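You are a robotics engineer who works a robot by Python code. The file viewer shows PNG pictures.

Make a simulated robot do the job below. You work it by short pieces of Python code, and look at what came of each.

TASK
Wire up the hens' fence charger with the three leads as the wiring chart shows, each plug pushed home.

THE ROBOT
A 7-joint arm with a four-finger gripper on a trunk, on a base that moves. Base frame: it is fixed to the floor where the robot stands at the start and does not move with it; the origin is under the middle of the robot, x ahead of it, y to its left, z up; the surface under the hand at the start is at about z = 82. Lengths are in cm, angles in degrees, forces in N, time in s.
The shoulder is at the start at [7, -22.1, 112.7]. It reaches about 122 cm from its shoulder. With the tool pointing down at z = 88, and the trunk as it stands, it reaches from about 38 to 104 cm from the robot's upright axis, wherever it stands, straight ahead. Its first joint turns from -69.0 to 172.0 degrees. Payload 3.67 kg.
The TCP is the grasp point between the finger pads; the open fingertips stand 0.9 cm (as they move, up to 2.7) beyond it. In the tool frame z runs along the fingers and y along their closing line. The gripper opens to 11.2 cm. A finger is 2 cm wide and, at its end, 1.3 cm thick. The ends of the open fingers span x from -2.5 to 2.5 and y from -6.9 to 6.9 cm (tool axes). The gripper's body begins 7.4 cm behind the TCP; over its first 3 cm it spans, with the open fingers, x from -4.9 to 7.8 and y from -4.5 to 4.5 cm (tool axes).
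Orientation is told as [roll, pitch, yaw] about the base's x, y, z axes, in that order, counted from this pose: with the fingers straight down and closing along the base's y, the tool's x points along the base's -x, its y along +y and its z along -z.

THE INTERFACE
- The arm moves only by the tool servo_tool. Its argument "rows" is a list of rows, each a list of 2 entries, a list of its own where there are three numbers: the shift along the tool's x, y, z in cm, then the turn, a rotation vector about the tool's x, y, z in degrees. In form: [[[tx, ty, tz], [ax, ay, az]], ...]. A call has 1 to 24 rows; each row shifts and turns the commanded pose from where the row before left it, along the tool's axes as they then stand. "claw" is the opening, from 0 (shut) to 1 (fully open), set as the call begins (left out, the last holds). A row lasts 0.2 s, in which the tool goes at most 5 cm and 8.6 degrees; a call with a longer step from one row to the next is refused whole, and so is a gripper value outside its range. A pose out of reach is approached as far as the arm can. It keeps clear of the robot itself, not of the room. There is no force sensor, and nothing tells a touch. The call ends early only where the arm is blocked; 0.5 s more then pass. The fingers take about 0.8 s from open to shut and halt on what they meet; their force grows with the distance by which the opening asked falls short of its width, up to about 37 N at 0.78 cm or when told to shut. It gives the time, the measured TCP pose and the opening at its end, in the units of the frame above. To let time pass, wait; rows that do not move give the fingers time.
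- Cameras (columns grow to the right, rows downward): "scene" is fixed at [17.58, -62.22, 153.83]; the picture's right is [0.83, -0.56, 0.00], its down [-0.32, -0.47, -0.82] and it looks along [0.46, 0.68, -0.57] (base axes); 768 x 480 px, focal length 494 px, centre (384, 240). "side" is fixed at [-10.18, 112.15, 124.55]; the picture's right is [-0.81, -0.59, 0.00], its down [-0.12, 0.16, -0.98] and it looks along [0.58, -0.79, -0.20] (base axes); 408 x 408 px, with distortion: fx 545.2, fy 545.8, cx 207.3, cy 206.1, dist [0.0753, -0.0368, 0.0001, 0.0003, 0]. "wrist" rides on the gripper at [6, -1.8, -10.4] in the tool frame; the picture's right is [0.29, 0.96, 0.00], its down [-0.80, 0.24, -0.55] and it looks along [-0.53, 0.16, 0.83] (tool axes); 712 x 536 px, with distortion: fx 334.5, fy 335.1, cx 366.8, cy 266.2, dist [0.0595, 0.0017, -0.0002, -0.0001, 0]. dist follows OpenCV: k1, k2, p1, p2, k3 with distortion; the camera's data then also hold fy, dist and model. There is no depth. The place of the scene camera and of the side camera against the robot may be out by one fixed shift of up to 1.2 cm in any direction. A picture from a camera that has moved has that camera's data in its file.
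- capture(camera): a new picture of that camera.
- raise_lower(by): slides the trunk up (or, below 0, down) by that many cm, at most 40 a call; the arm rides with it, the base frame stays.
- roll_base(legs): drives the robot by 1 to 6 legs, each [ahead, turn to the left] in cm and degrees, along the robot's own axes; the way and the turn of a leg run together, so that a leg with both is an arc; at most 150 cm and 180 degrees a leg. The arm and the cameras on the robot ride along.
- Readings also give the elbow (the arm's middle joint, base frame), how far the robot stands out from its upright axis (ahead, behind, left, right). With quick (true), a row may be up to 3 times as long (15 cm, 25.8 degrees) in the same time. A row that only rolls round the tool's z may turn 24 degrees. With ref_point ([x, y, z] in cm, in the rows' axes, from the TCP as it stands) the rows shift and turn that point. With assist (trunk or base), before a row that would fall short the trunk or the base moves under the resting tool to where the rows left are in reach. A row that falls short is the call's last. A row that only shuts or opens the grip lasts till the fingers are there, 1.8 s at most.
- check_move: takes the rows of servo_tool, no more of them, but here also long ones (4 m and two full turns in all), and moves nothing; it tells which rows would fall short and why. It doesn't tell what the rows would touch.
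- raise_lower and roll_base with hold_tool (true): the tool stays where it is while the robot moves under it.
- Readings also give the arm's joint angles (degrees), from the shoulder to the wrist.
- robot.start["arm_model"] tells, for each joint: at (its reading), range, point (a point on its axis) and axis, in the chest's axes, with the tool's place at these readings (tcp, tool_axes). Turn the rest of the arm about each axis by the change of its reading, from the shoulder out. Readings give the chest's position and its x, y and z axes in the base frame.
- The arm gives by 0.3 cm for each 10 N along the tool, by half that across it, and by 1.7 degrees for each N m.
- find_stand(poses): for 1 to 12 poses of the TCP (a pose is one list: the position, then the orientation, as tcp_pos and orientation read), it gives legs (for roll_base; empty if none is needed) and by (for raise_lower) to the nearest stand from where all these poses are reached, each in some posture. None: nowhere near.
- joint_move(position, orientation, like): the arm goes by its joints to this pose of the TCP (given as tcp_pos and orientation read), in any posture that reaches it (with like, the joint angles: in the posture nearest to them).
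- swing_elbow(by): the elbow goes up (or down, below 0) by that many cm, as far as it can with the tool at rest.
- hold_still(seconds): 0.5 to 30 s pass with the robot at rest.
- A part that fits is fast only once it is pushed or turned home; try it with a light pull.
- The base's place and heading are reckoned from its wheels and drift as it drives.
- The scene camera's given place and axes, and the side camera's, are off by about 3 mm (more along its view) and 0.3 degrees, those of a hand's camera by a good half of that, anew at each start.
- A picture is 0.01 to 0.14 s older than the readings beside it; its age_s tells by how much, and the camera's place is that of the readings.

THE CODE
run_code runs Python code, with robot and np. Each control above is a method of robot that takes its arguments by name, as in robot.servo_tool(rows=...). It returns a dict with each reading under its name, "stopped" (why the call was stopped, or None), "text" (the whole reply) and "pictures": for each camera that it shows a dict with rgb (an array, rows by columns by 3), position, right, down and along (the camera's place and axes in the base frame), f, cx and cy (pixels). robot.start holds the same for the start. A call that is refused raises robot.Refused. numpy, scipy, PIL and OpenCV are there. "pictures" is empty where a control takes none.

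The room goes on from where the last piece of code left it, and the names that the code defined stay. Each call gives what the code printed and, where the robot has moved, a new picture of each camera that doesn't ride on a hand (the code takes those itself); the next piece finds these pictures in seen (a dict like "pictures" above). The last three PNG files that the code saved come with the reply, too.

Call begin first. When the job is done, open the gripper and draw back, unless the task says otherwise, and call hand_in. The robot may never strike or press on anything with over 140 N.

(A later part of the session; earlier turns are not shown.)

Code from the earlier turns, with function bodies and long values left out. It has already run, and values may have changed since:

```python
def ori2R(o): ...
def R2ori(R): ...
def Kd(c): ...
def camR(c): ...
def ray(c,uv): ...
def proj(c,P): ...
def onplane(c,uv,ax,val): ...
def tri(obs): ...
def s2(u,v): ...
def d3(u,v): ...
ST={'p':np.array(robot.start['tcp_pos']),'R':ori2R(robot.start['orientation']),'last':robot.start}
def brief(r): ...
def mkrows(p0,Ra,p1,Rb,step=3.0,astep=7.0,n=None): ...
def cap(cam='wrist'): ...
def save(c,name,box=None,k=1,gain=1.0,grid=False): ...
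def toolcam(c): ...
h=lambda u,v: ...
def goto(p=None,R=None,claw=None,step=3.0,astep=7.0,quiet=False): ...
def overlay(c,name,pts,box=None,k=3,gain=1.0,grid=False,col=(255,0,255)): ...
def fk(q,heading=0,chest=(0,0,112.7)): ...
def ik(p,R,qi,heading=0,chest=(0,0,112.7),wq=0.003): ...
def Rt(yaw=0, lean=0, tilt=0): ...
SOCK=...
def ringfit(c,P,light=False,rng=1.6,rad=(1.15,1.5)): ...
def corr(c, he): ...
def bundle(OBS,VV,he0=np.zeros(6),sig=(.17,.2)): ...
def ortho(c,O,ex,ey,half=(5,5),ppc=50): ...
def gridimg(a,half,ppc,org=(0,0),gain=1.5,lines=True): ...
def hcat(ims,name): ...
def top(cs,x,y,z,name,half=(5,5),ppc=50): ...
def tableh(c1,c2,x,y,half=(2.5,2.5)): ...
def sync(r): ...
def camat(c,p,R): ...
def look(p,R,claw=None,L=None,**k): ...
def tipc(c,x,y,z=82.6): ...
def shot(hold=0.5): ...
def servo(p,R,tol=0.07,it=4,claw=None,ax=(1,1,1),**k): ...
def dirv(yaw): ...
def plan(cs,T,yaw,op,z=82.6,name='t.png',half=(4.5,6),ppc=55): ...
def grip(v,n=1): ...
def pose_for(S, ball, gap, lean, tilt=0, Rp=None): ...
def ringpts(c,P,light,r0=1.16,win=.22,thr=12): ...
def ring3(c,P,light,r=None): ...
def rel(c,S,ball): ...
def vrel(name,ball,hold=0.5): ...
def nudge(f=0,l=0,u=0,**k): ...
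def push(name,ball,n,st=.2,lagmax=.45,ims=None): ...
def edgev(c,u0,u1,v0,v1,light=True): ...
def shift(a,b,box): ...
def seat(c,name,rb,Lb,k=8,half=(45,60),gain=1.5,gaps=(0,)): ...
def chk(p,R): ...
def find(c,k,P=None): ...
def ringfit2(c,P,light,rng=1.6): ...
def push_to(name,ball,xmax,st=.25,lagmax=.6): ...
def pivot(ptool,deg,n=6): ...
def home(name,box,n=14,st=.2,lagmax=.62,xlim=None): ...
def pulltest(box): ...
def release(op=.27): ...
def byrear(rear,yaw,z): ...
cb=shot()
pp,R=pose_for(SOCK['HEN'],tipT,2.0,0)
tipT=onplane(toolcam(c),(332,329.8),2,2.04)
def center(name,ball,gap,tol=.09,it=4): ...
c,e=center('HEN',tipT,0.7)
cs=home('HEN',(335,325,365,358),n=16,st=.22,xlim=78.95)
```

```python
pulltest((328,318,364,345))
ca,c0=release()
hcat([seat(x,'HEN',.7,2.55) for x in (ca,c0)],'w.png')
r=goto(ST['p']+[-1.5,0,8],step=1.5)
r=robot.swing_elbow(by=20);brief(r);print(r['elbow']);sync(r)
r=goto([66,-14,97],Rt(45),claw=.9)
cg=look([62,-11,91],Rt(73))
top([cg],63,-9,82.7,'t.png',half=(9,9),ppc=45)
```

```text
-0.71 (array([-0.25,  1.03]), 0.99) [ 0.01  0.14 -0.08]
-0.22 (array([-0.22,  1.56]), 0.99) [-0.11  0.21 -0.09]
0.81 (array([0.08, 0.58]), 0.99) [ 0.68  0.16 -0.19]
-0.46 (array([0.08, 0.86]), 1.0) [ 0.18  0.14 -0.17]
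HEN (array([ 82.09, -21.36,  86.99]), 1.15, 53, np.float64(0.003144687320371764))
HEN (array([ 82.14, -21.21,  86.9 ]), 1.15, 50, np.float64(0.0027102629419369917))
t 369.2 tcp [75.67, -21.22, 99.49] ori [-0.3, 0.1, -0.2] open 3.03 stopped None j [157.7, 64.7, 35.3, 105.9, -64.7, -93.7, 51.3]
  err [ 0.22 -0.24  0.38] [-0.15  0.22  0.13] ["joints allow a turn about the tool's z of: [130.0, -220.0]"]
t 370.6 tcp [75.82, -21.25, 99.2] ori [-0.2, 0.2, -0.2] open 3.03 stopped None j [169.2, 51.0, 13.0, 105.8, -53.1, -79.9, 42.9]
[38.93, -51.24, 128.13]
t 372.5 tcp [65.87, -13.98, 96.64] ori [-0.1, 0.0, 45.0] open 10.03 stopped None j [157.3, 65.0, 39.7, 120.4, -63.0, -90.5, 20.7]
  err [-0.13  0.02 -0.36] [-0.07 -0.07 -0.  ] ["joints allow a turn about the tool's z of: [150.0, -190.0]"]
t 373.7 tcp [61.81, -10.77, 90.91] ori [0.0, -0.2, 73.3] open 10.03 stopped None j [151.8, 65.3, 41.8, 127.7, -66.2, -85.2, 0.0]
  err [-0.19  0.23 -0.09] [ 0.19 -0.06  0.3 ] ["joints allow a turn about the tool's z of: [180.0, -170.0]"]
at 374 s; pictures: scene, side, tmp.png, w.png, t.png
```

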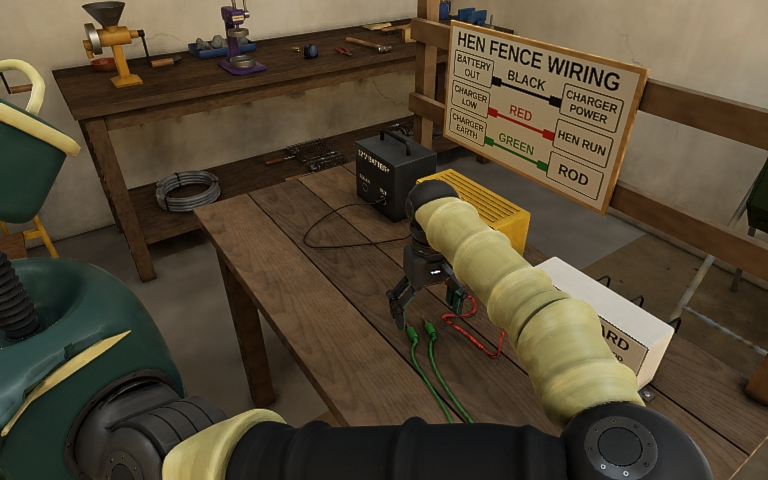

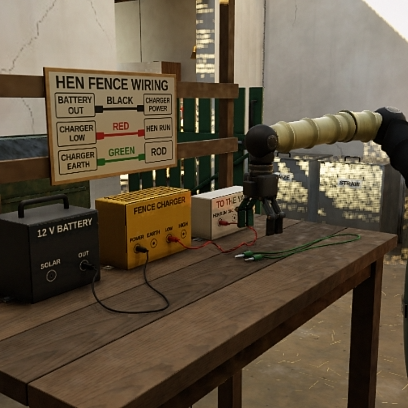

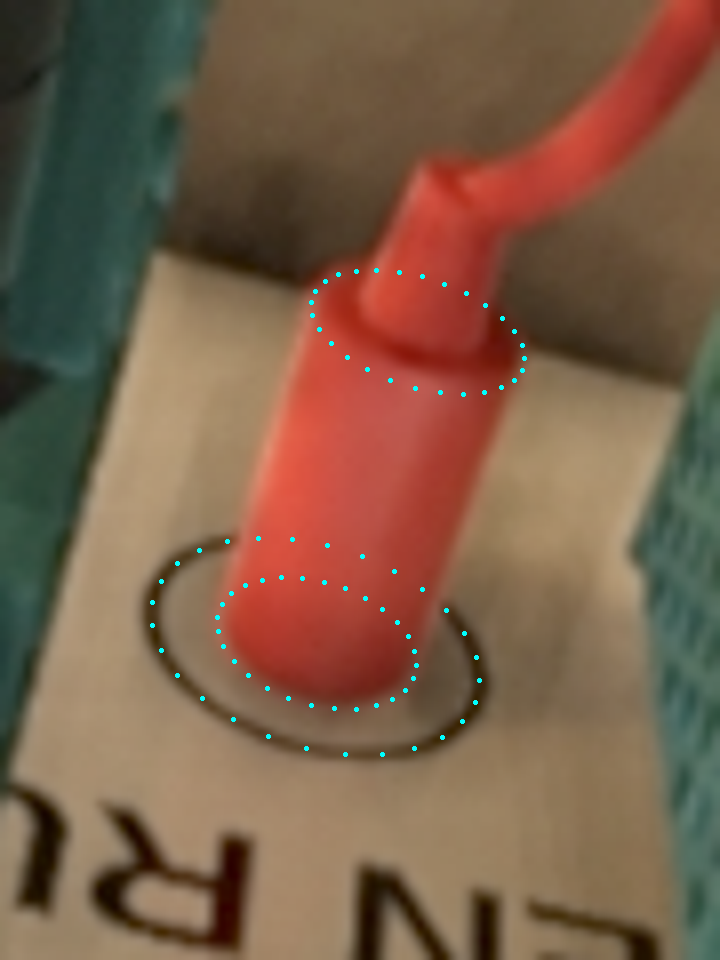

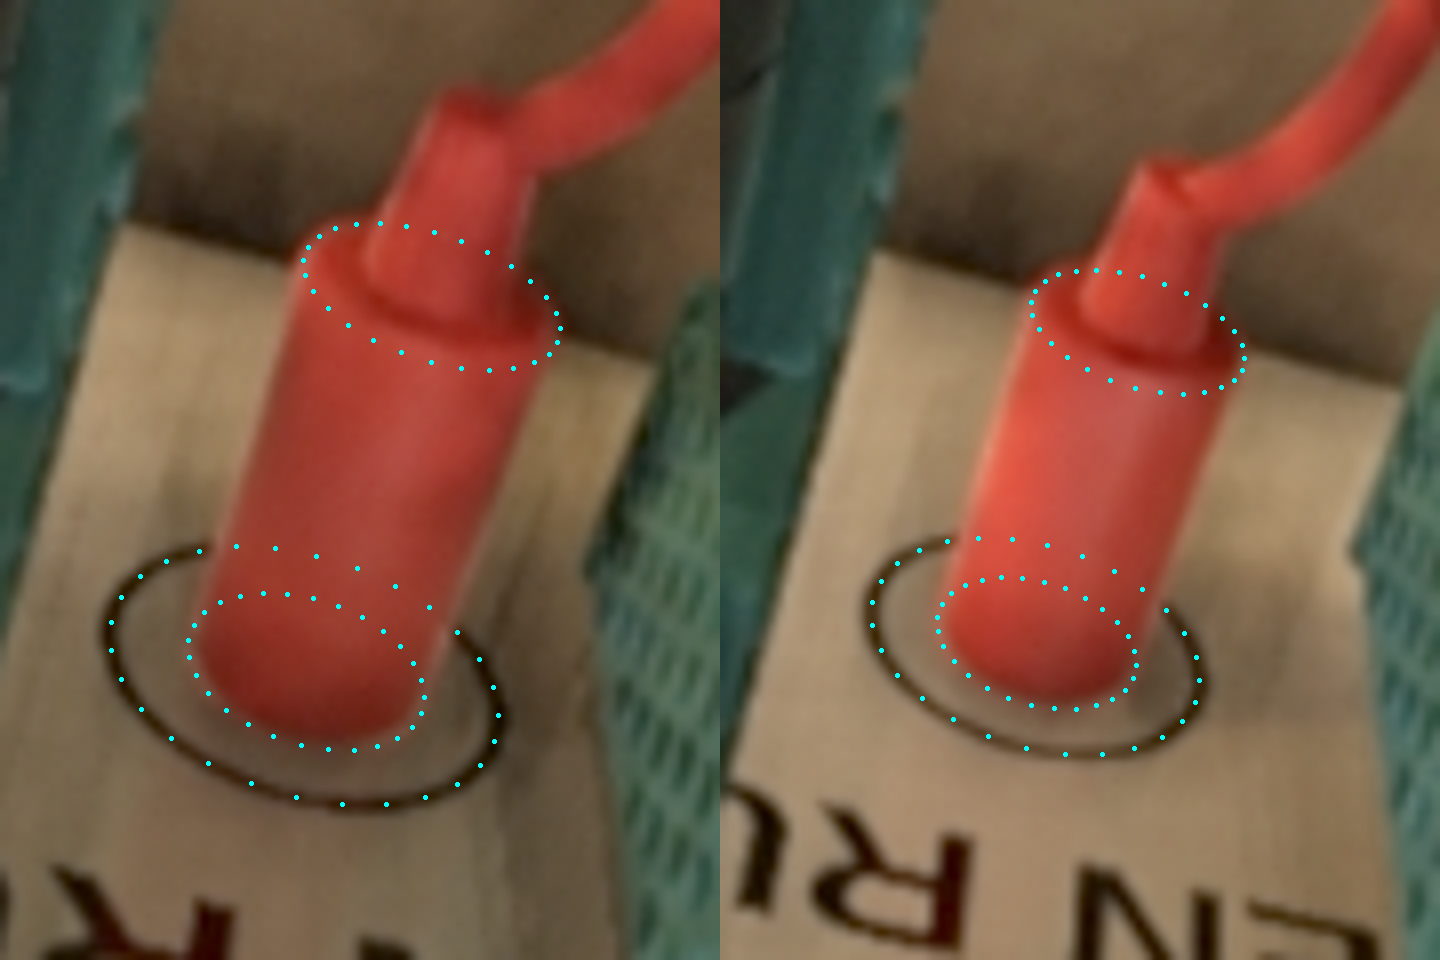

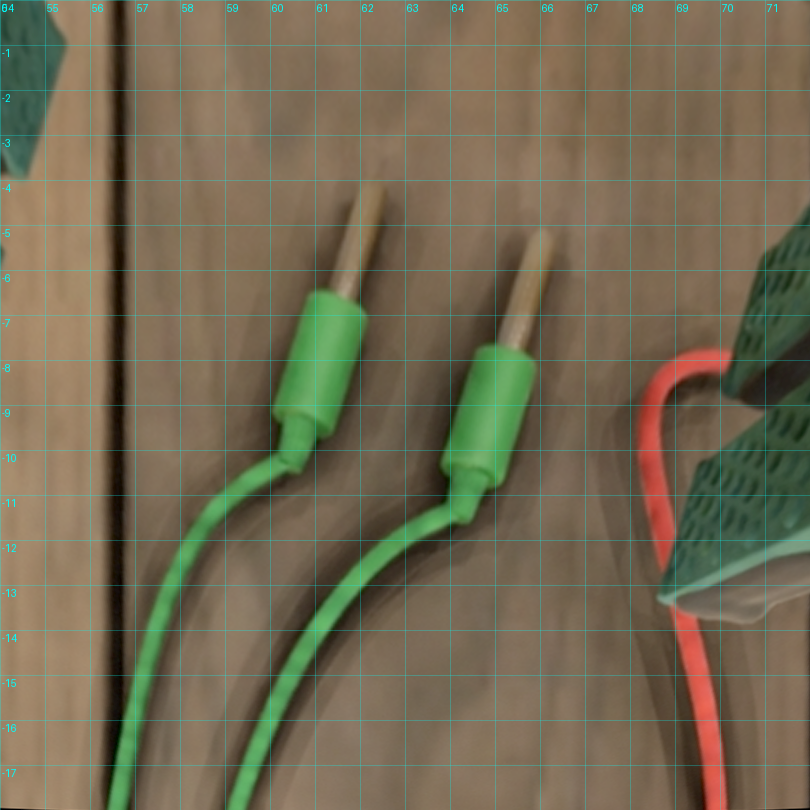

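```python
r=goto([64,-8,98],Rt(73))
r=robot.roll_base(legs=[[0,-22]],hold_tool=True);brief(r);print(r['robot x, y, heading'],r['elbow']);sync(r)
r=robot.raise_lower(by=6);brief(r);sync(r)
r=robot.swing_elbow(by=25);brief(r);print(r['elbow']);sync(r)
cg=look([62,-11,91],Rt(73))
top([cg],63,-9,82.7,'t.png',half=(9,9),ppc=45)
save(cg,'w.png',k=2,gain=1.2)
```

```text
t 375.3 tcp [64.07, -8.02, 98.16] ori [0.3, -0.1, 73.0] open 10.03 stopped None j [152.6, 59.5, 45.6, 120.9, -59.7, -87.6, -2.1]
  err [ 0.07 -0.02  0.16] [0.18 0.26 0.  ] ["joints allow a turn about the tool's z of: [180.0, -170.0]"]
t 379.6 tcp [64.24, -7.06, 98.06] ori [0.0, -0.4, 73.6] open 10.03 stopped None j [138.7, 33.1, 57.8, 109.8, -52.8, -77.1, -12.1]
[-0.07, 0.24, 0.8] [38.69, -47.48, 128.59]
t 380.9 tcp [64.13, -7.19, 104.13] ori [0.0, -0.4, 73.6] open 10.03 stopped None j [138.8, 33.1, 57.9, 109.6, -52.6, -77.3, -12.2]
t 383.1 tcp [64.08, -7.22, 104.14] ori [0.0, -0.4, 73.7] open 10.03 stopped None j [161.9, 6.0, 21.4, 109.9, -14.2, -55.7, -46.0]
[26.53, -25.82, 150.31]
t 384.6 tcp [61.85, -11.03, 90.99] ori [-0.1, 0.2, 73.1] open 10.03 stopped None j [155.7, 5.3, 16.5, 119.5, -18.4, -39.9, -44.9]
  err [-0.15 -0.03 -0.01] [-0.22 -0.04  0.1 ] ["joints allow a turn about the tool's z of: [90.0, -170.0]"]
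at 385 s; pictures: scene, side, t.png, w.png
```

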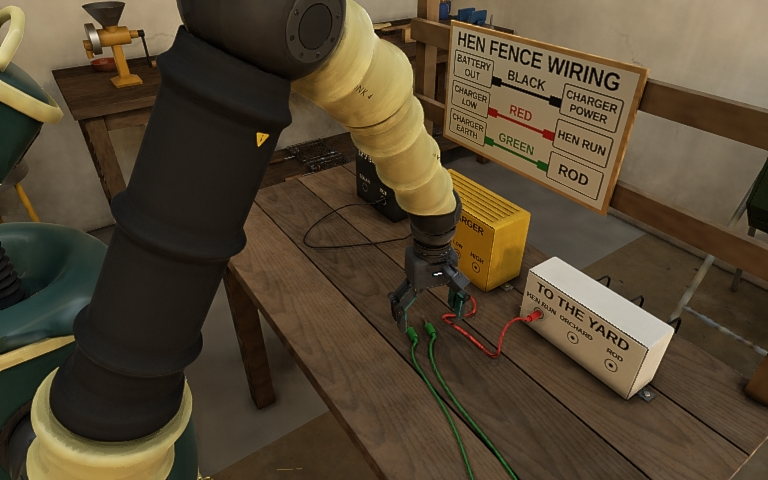

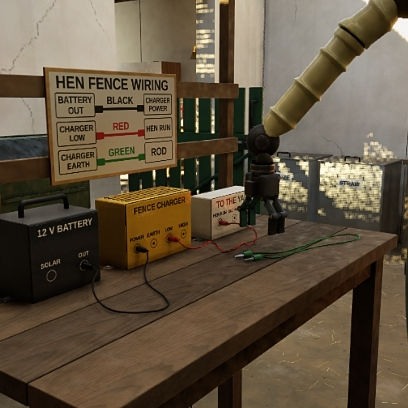

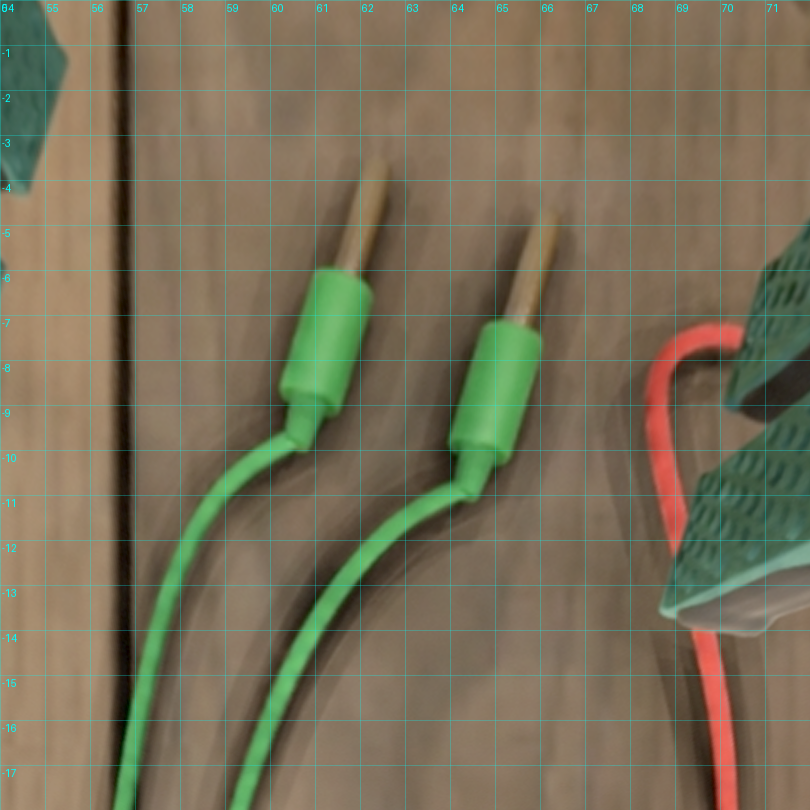

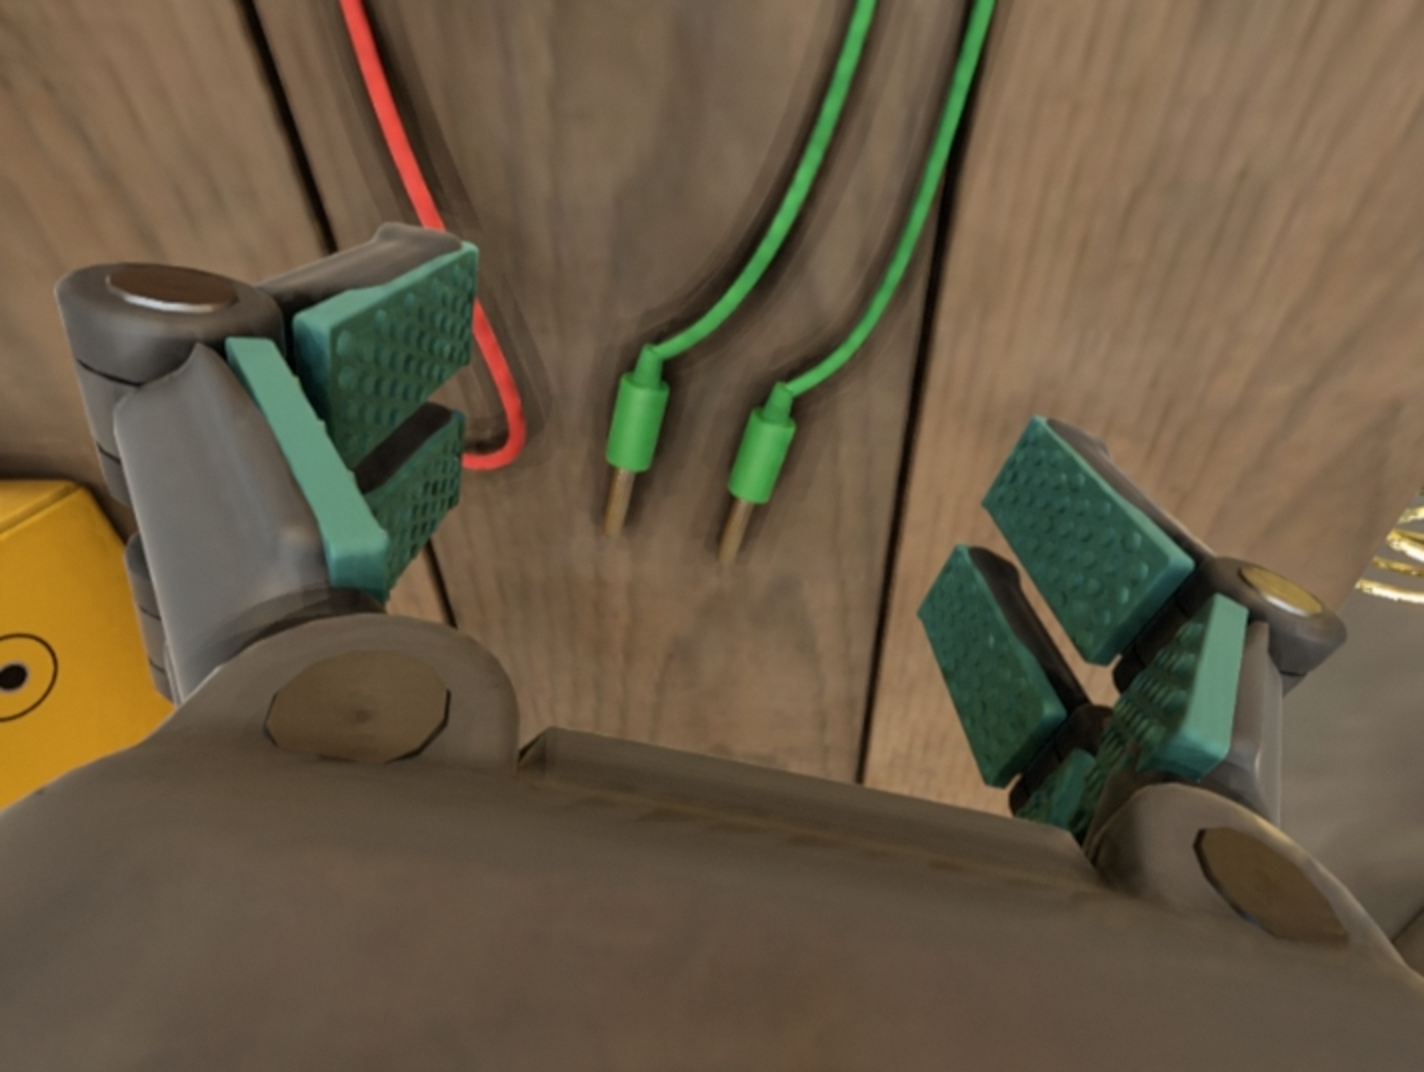

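```python
a=onplane(cg,h(968,60),2,82);b=onplane(cg,h(861,778),2,82);print(a,b,'plank yaw',np.degrees(np.arctan2(*(b-a)[1::-1]))-90)
yaw=73.7;d=dirv(yaw);rt=dirv(yaw-90)
T=np.array([62.47,-3.47,84.82])-6.45*d
c=servo(T+2.3*d-0.7*rt+[0,0,2.2],Rt(yaw),claw=0.34,it=2)
plan([cg,c],T-0.7*rt,yaw,3.8,z=82.7,half=(5.5,7.5))
```

```text
[ 56.62 -17.39  82.  ] [56.4  8.9 82. ] plank yaw 0.48805001948261406
servo: at [60.76 -7.26 87.02] err [ 0.13 -0.    0.  ] [ 0.01 -0.35 -0.06] open 3.79 j [152.7, 1.7, 18.7, 120.9, -17.7, -34.6, -42.2]
at 387 s; pictures: scene, side, t.png
```

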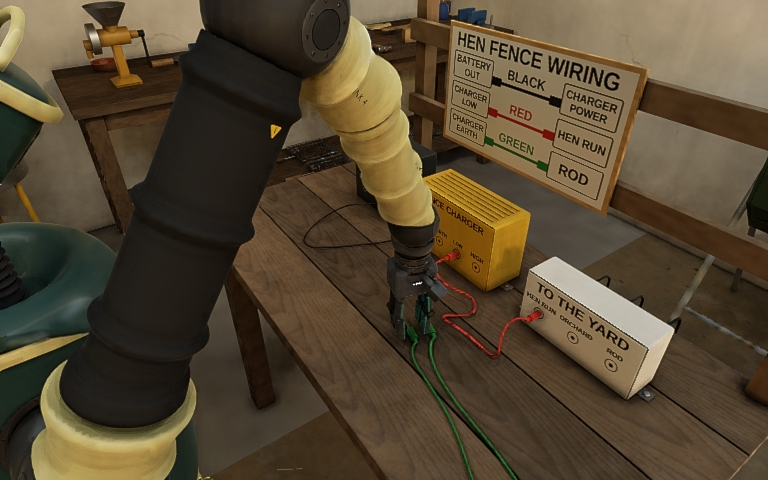

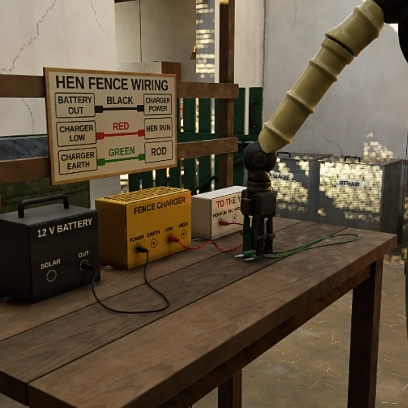

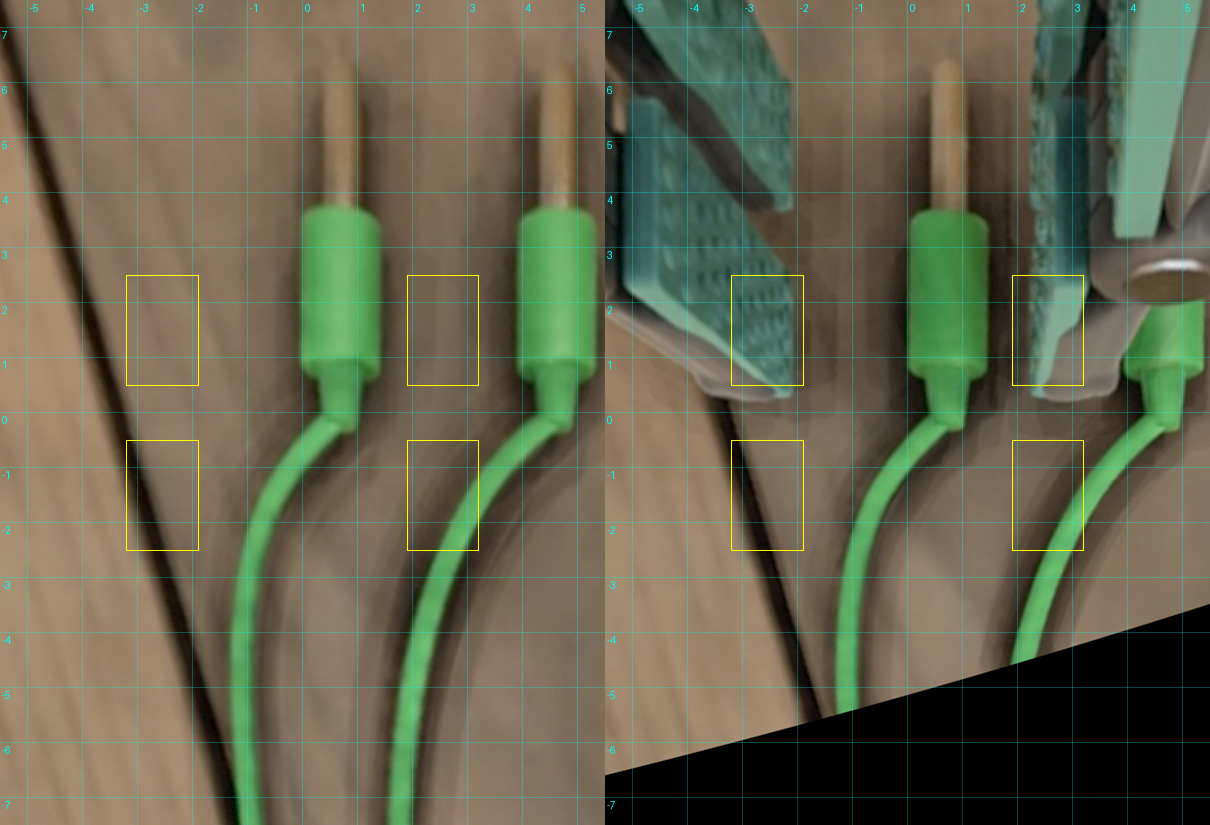

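```python
c=servo(T+2.0*d-0.6*rt,Rt(yaw),step=1,it=2,claw=.30)
c=servo(T-0.6*rt,Rt(yaw),step=.6,it=1)
r=grip(.26);r=goto(ST['p']+0.3*rt,quiet=True)
r=grip(.21);r=goto(ST['p']+0.3*rt,quiet=True)
c1=shot(0.5)
r=grip(0.16);r=grip(0.11);r=grip(0.0);brief(r)
ca=shot(0.5);print(ca['tp'])
plan([c,c1,ca],ca['tp'],yaw,1.4,z=82.71,half=(4.5,7.5))
```

```text
servo: at [60.77 -7.56 84.79] err [ 0.13  0.01 -0.03] [-0.33  0.06  0.01] open 3.38 j [150.8, 0.9, 17.9, 121.1, -18.3, -32.6, -42.0]
servo: at [60.1  -9.54 84.76] err [ 0.01 -0.05 -0.06] [ 0.09 -0.23 -0.06] open 3.38 j [151.6, 2.5, 16.6, 122.9, -19.2, -31.4, -42.9]
t 396.8 tcp [60.59, -9.56, 84.7] ori [0.0, -0.2, 73.7] open 1.34 stopped None j [151.1, 2.7, 16.5, 122.1, -19.2, -31.9, -43.1]
[60.58 -9.56 84.68]
at 397 s; pictures: scene, side, t.png
```

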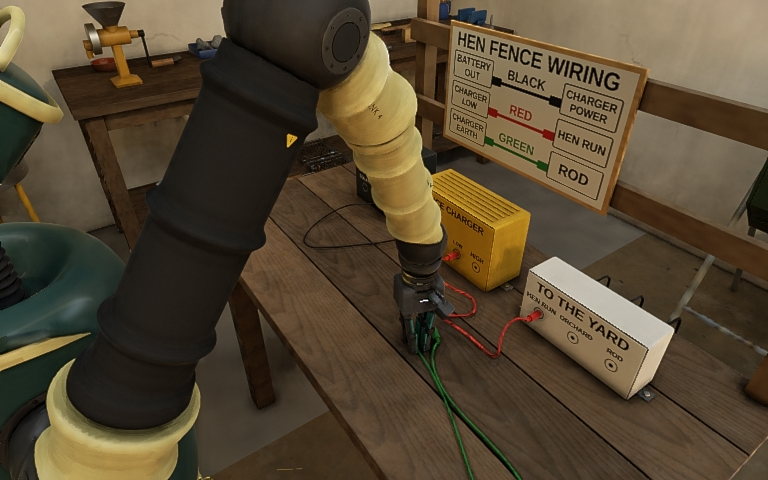

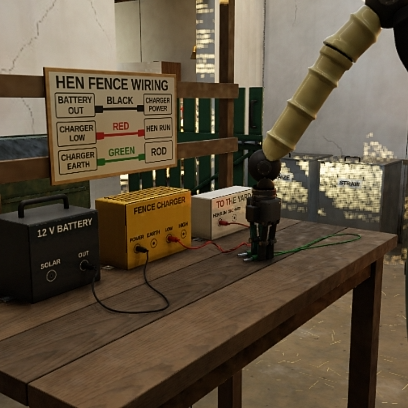

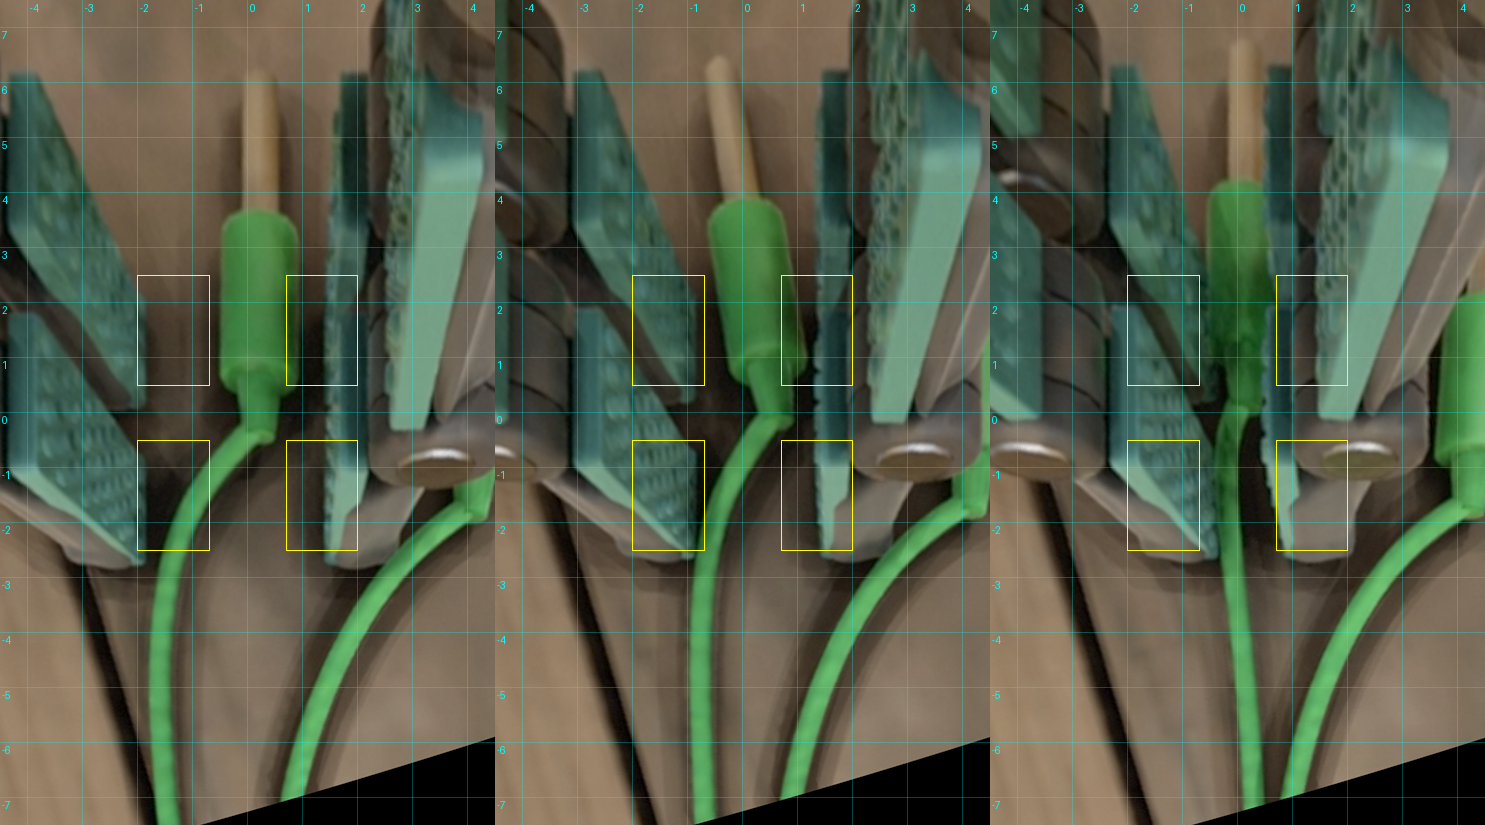

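```python
PY=0.4
r=goto(ST['p']+[-1,0,3],step=1,quiet=True)
cb=shot()
r=goto([55,2,90],Rt(85),step=1.2,astep=6)
r=goto([54,18,90],Rt(70),step=1.2,astep=6)
sA=cap('scene');save(sA,'s.png')
r=goto([63,15,91],Rt(20),step=1.2,astep=6)
SOCK.update({'EARTH':np.array([82.15,9.55,87.0]),'LOW':np.array([82.2,3.33,87.]),'POWER':np.array([82.1,15.75,87.]),'OUT':np.array([82.0,32.95,87.]),'HEN':np.array([82.4,-20.6,87.]),'ROD':np.array([82.5,-36.6,87.])})
tipT=np.array([-6.35,-0.1,2.0])
pp,R=pose_for(SOCK['EARTH'],tipT,4.0,0)
r=goto(pp,R,step=1.2,astep=6)
pp,R=pose_for(SOCK['EARTH'],tipT,1.8,0)
c=servo(pp,R,step=1,it=1)
print(find(c,'EARTH'))
hcat([save(x,'w.png',(285,220,395,380),6,1.3,20) for x in (cb,c)],'w.png')
```

```text
t 401.7 tcp [55.03, 2.06, 90.09] ori [0.0, 0.3, 84.7] open 1.34 stopped None j [156.8, -2.1, 29.3, 122.6, -16.1, -37.2, -43.0]
  err [0.03 0.06 0.09] [-0.3   0.03 -0.3 ] ["joints allow a turn about the tool's z of: [60.0, -170.0]"]
t 405.1 tcp [54.07, 17.96, 90.07] ori [-0.2, 0.0, 70.3] open 1.34 stopped None j [152.8, -11.2, 41.2, 111.5, -15.1, -41.8, -16.7]
  err [ 0.07 -0.04  0.07] [-0.07 -0.19  0.3 ] ["joints allow a turn about the tool's z of: [20.0, -200.0]"]
t 407.4 tcp [62.95, 14.98, 90.97] ori [-0.3, -0.1, 19.9] open 1.34 stopped None j [150.2, -12.1, 32.8, 103.4, -9.9, -45.8, 22.0]
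  err [-0.05 -0.02 -0.03] [-0.25 -0.2  -0.1 ] ["joints allow a turn about the tool's z of: [10.0, -240.0]"]
t 409.7 tcp [71.9, 9.59, 89.0] ori [-0.1, -0.1, 0.6] open 1.34 stopped None j [144.5, -12.3, 23.3, 95.7, -5.6, -47.2, 29.9]
  err [0.1  0.01 0.  ] [-0.1 -0.1  0.2] ["joints allow a turn about the tool's z of: [10.0, -240.0]"]
servo: at [74.19  9.56 89.08] err [ 0.19 -0.03  0.08] [-0.12 -0.13 -0.31] open 1.34 j [142.8, -12.4, 22.4, 92.5, -5.7, -48.9, 29.5]
(array([82.2 ,  9.37, 86.99]), 1.15, 49, np.float64(0.002669647072950143))
at 412 s; pictures: scene, side, s.png, w.png
```

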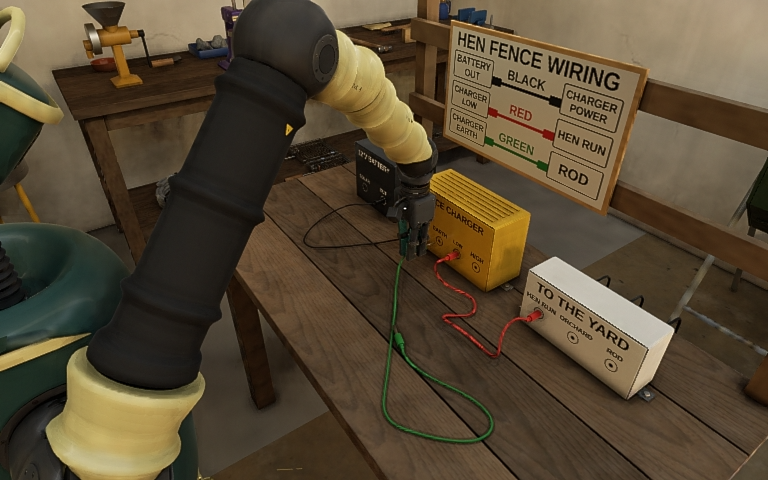

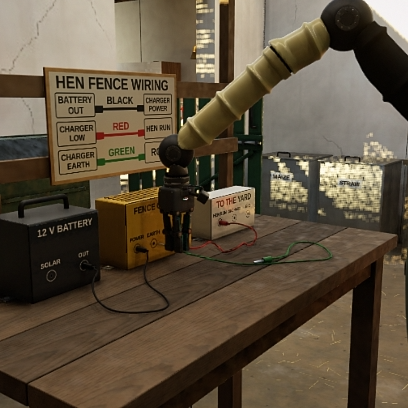

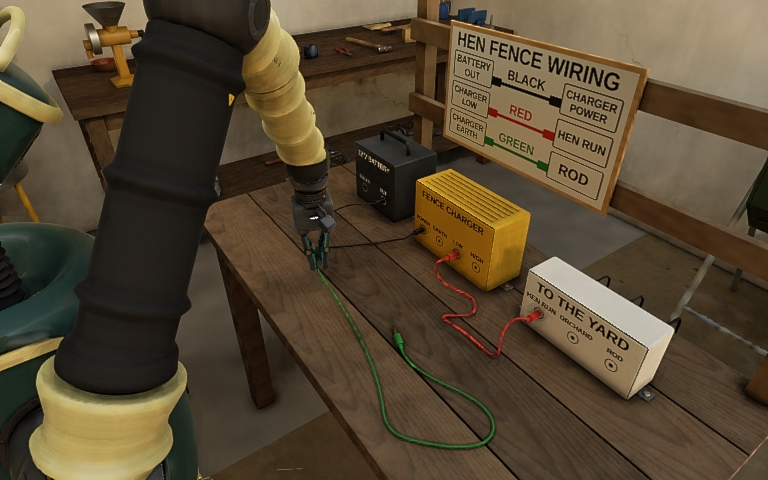

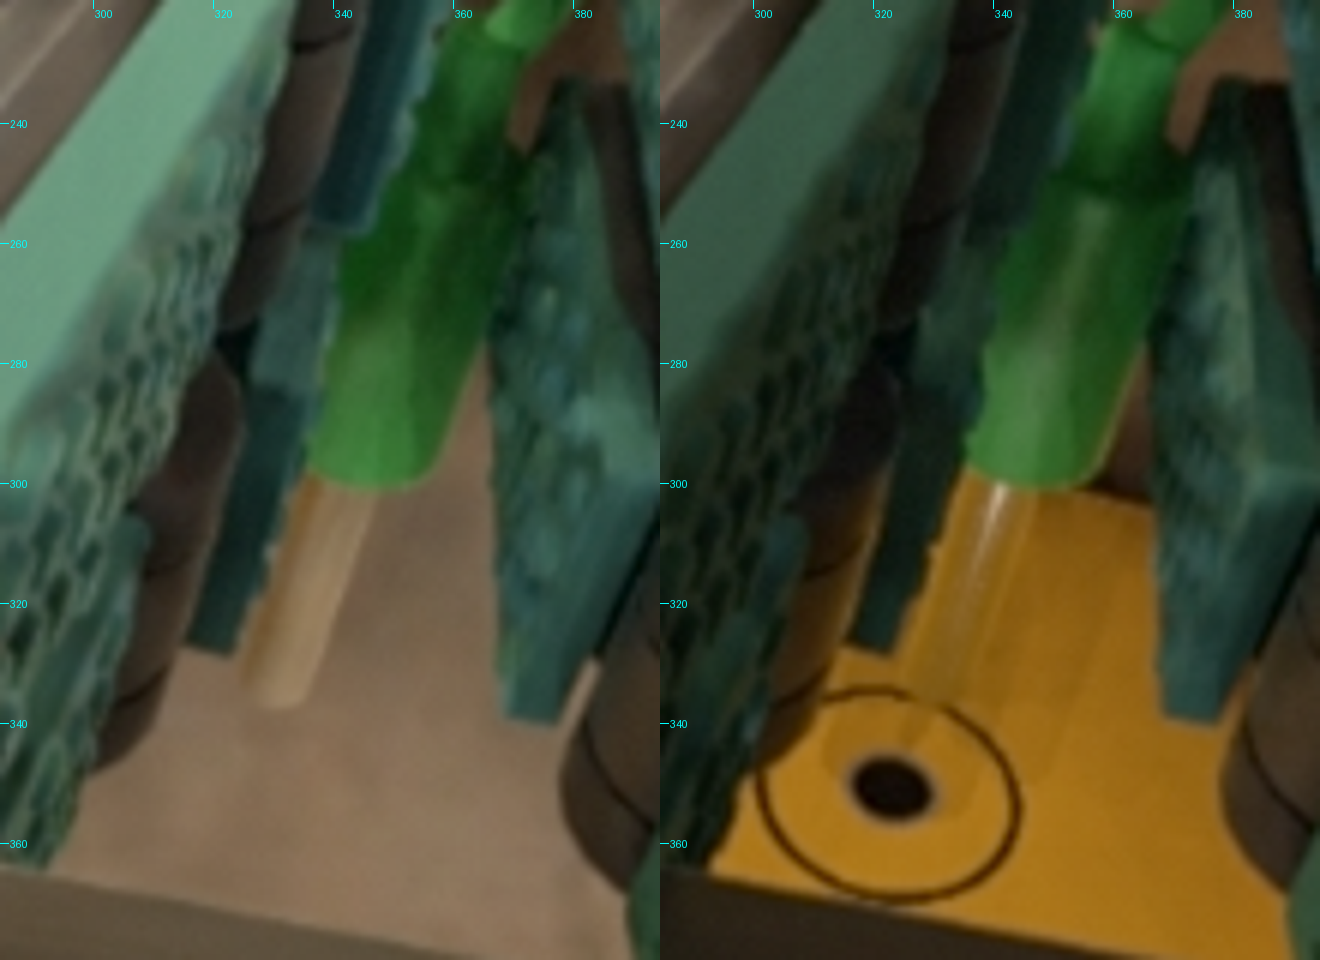

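```python
tipT=onplane(toolcam(c),(330.5,331.2),2,2.02);print(tipT)
SOCK['EARTH']=np.array([82.2,9.37,86.99])
c,e=center('EARTH',tipT,0.7)
if np.abs(e[1:]).max()<.16:
    nudge(0.15,-.4*e[1],-.4*e[2])
    cs=push_to('EARTH',tipT,82.18-5.2,st=.3)
    hcat([save(x,'w.png',(295,210,385,370),4,1.2,20) for x in (c,cs[1],cs[3],cs[-1])],'w.png')
```

```text
[-6.37 -0.17  2.02]
  rel [-1.64  0.04  0.09] S [82.2   9.38 86.98] 47 0.003 tcp-cmd [0.17 0.04 0.03] open 1.34
  rel [-0.81  0.06 -0.03] S [82.19  9.37 87.01] 47 0.002 tcp-cmd [0.04 0.08 0.01] open 1.34
tcp [75.47  9.64 88.99] cmd-tcp [-0.06 -0.16 -0.01] [-0.1, -0.2, 0.1] rel (array([-0.33,  0.04,  0.06]), 40)
tcp [75.83  9.51 88.98] cmd-tcp [-0.12 -0.03 -0.  ] [-0.1, -0.2, 0.1] rel (array([-0.08, -0.02,  0.04]), 40)
tcp [75.96  9.62 88.97] cmd-tcp [ 0.05 -0.13  0.01] [-0.1, -0.2, 0.0] rel (array([ 0.24, -0.02,  0.04]), 41)
tcp [76.33  9.54 88.98] cmd-tcp [-0.02 -0.06  0.  ] [-0.1, -0.2, 0.0] rel (array([ 0.55, -0.01,  0.04]), 41)
tcp [76.59  9.54 88.96] cmd-tcp [ 0.02 -0.06  0.02] [-0.1, -0.1, -0.2] rel (array([ 0.79, -0.03,  0.07]), 38)
tcp [76.91  9.61 89.04] cmd-tcp [-0.   -0.12 -0.05] [-0.2, 0.0, -0.2] rel (array([ 1.06, -0.02,  0.06]), 38)
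at 418 s; pictures: scene, side, w.png
```

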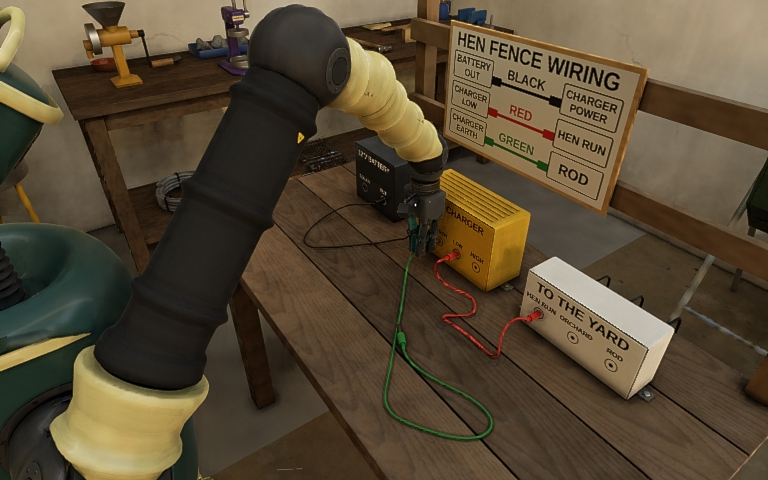

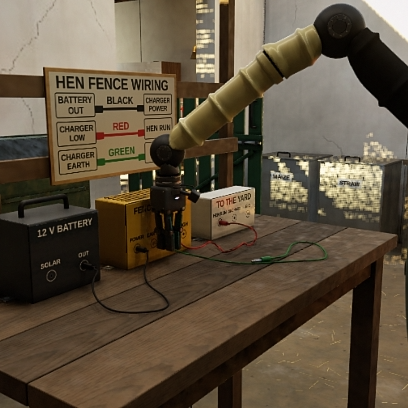

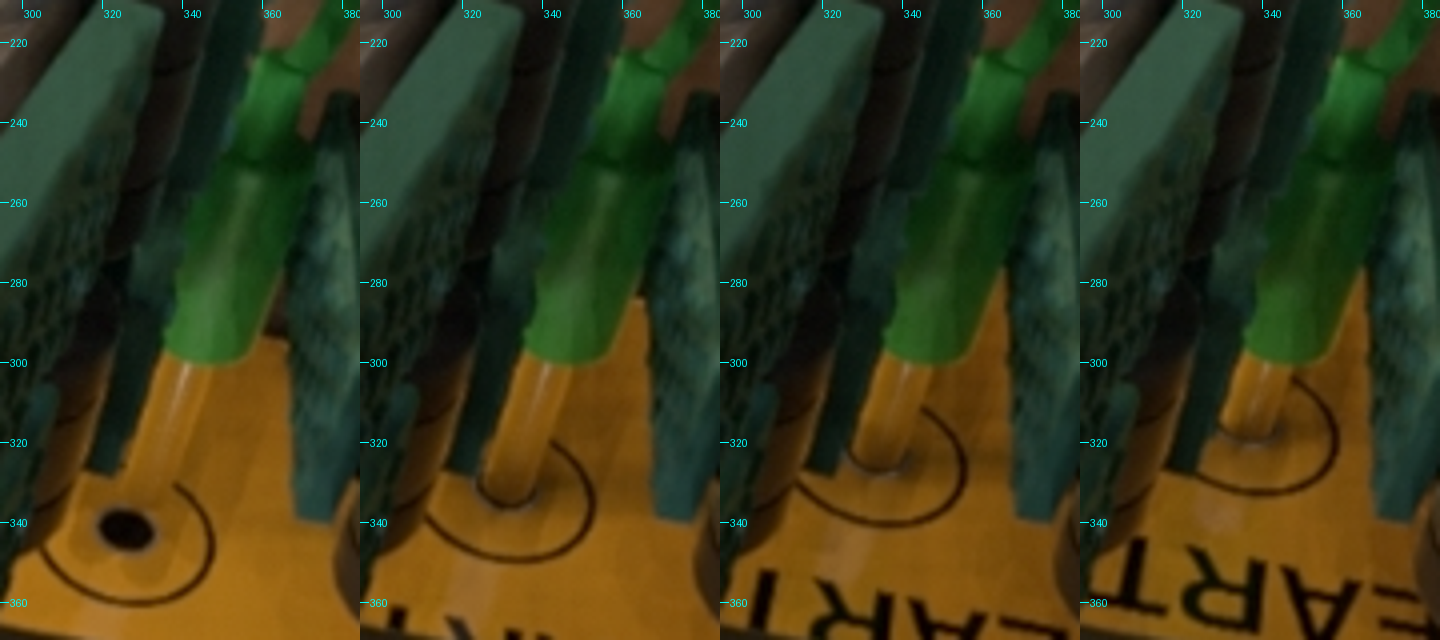

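```python
r=grip(0.116);brief(r);c1=shot()
r=pivot([-1.8,0,2.02],12);c2=shot()
r=grip(0.0);brief(r);c3=shot()
hcat([save(x,'w.png',(295,210,385,370),5,1.4,20) for x in (c1,c2,c3)],'w.png')
print(c3['tp']-ST['p'])
```

```text
t 418.5 tcp [76.93, 9.58, 88.95] ori [-0.2, 0.0, 0.2] open 1.41 stopped None j [140.2, -12.5, 21.4, 87.9, -6.0, -51.1, 28.7]
t 420.7 tcp [76.51, 9.47, 88.46] ori [0.0, -11.9, 0.2] open 1.41 stopped None j [144.3, -13.5, 21.9, 96.0, -12.9, -36.1, 35.5]
t 421.7 tcp [76.51, 9.47, 88.46] ori [0.0, -11.9, 0.3] open 1.41 stopped None j [144.3, -13.5, 21.9, 96.0, -12.9, -36.1, 35.4]
[-0.01 -0.   -0.06]
at 422 s; pictures: scene, side, w.png
```

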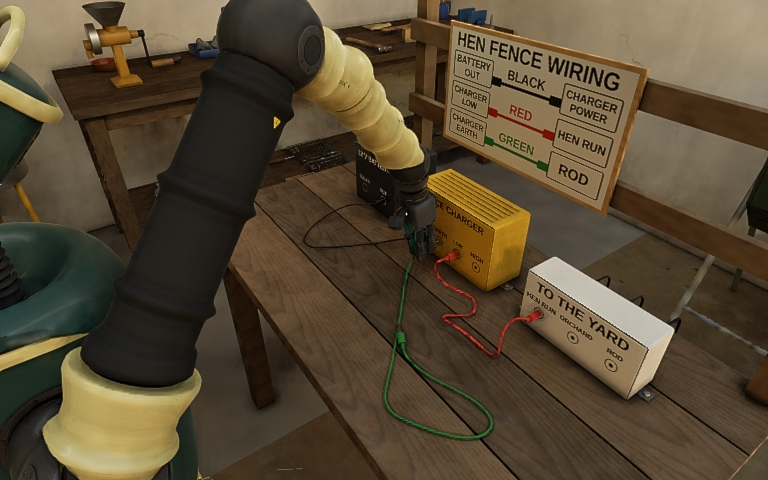

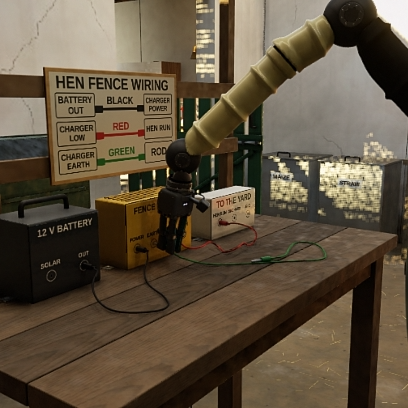

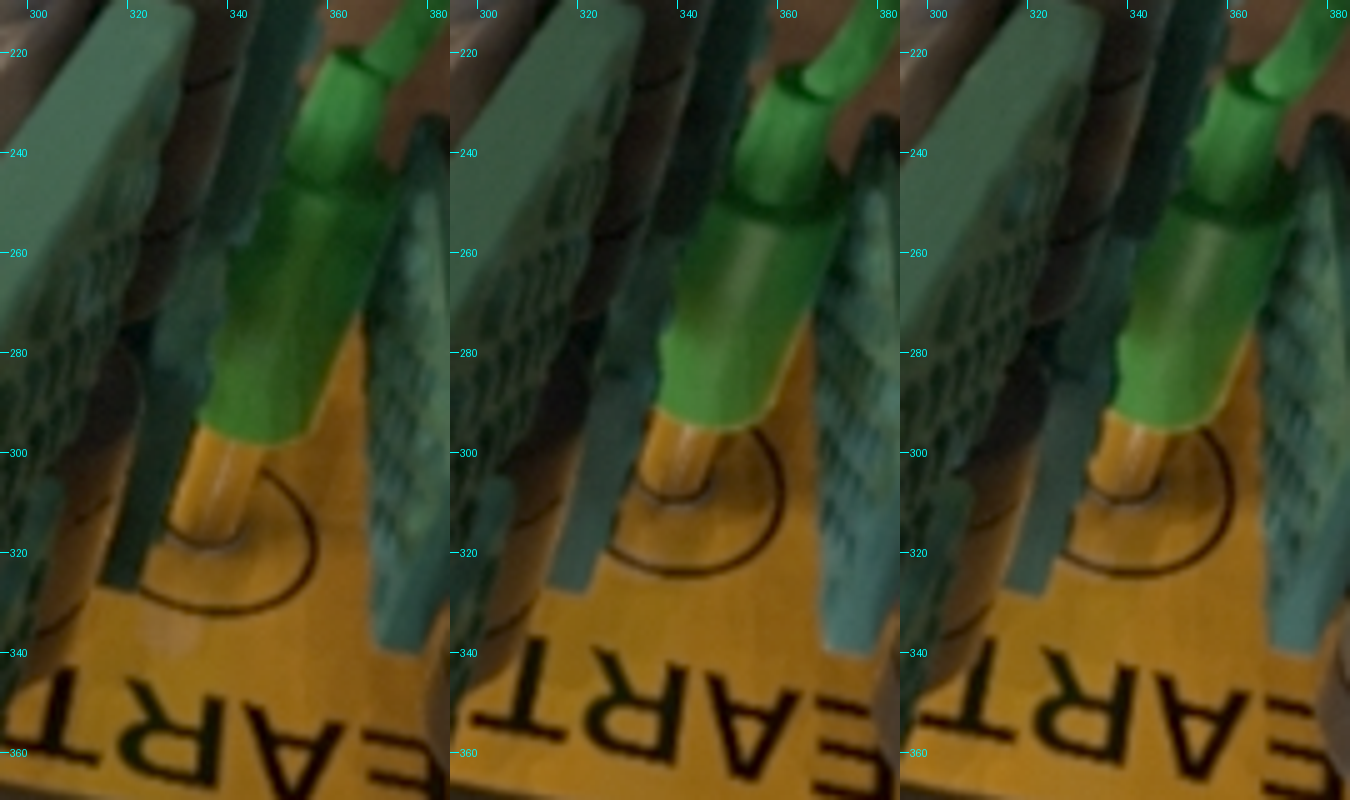

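```python
cs=home('EARTH',(325,325,362,355),n=18,st=.22,xlim=78.6)
hcat([save(x,'w.png',(295,210,385,370),4,1.4,20) for x in (cs[3],cs[-4],cs[-2],cs[-1])],'w.png')
```

```text
tcp [76.77  9.41 88.55] cmd-tcp [-0.02  0.08  0.01] [0.0, -11.9, 0.2] img [ 0.55 -2.26] 0.97
tcp [76.93  9.52 88.53] cmd-tcp [ 0.03 -0.03  0.04] [0.0, -11.8, 0.3] img [ 0.55 -0.91] 0.98
tcp [77.    9.56 88.5 ] cmd-tcp [ 0.19 -0.07  0.06] [-0.1, -11.6, 0.2] img [ 0.23 -1.92] 0.99
tcp [77.07  9.54 88.48] cmd-tcp [ 0.34 -0.04  0.08] [-0.2, -11.5, 0.1] img [ 0.22 -1.38] 0.99
tcp [77.36  9.51 88.57] cmd-tcp [ 0.26 -0.02 -0.01] [-0.1, -11.5, 0.1] img [ 1.23 -2.85] 0.98
tcp [77.59  9.5  88.58] cmd-tcp [ 0.26 -0.   -0.02] [-0.1, -11.8, 0.2] img [ 1.59 -3.2 ] 0.96
tcp [77.85  9.49 88.69] cmd-tcp [ 0.22  0.01 -0.12] [0.0, -11.7, 0.1] img [ 1.35 -3.35] 0.98
tcp [78.15  9.48 88.69] cmd-tcp [ 0.13  0.02 -0.13] [0.0, -11.7, 0.1] img [ 1.6  -3.21] 0.97
tcp [78.16  9.48 88.68] cmd-tcp [ 0.35  0.02 -0.12] [0.0, -11.6, 0.4] img [ 0.11 -0.12] 1.0
tcp [78.22  9.46 88.7 ] cmd-tcp [ 0.51  0.04 -0.14] [-0.1, -11.2, 0.0] img [-0.16 -0.56] 0.99
tcp [78.22  9.46 88.7 ] cmd-tcp [ 0.63  0.04 -0.14] [-0.1, -11.2, 0.0] img [-0.04 -0.01] 1.0
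at 433 s; pictures: scene, side, w.png
```

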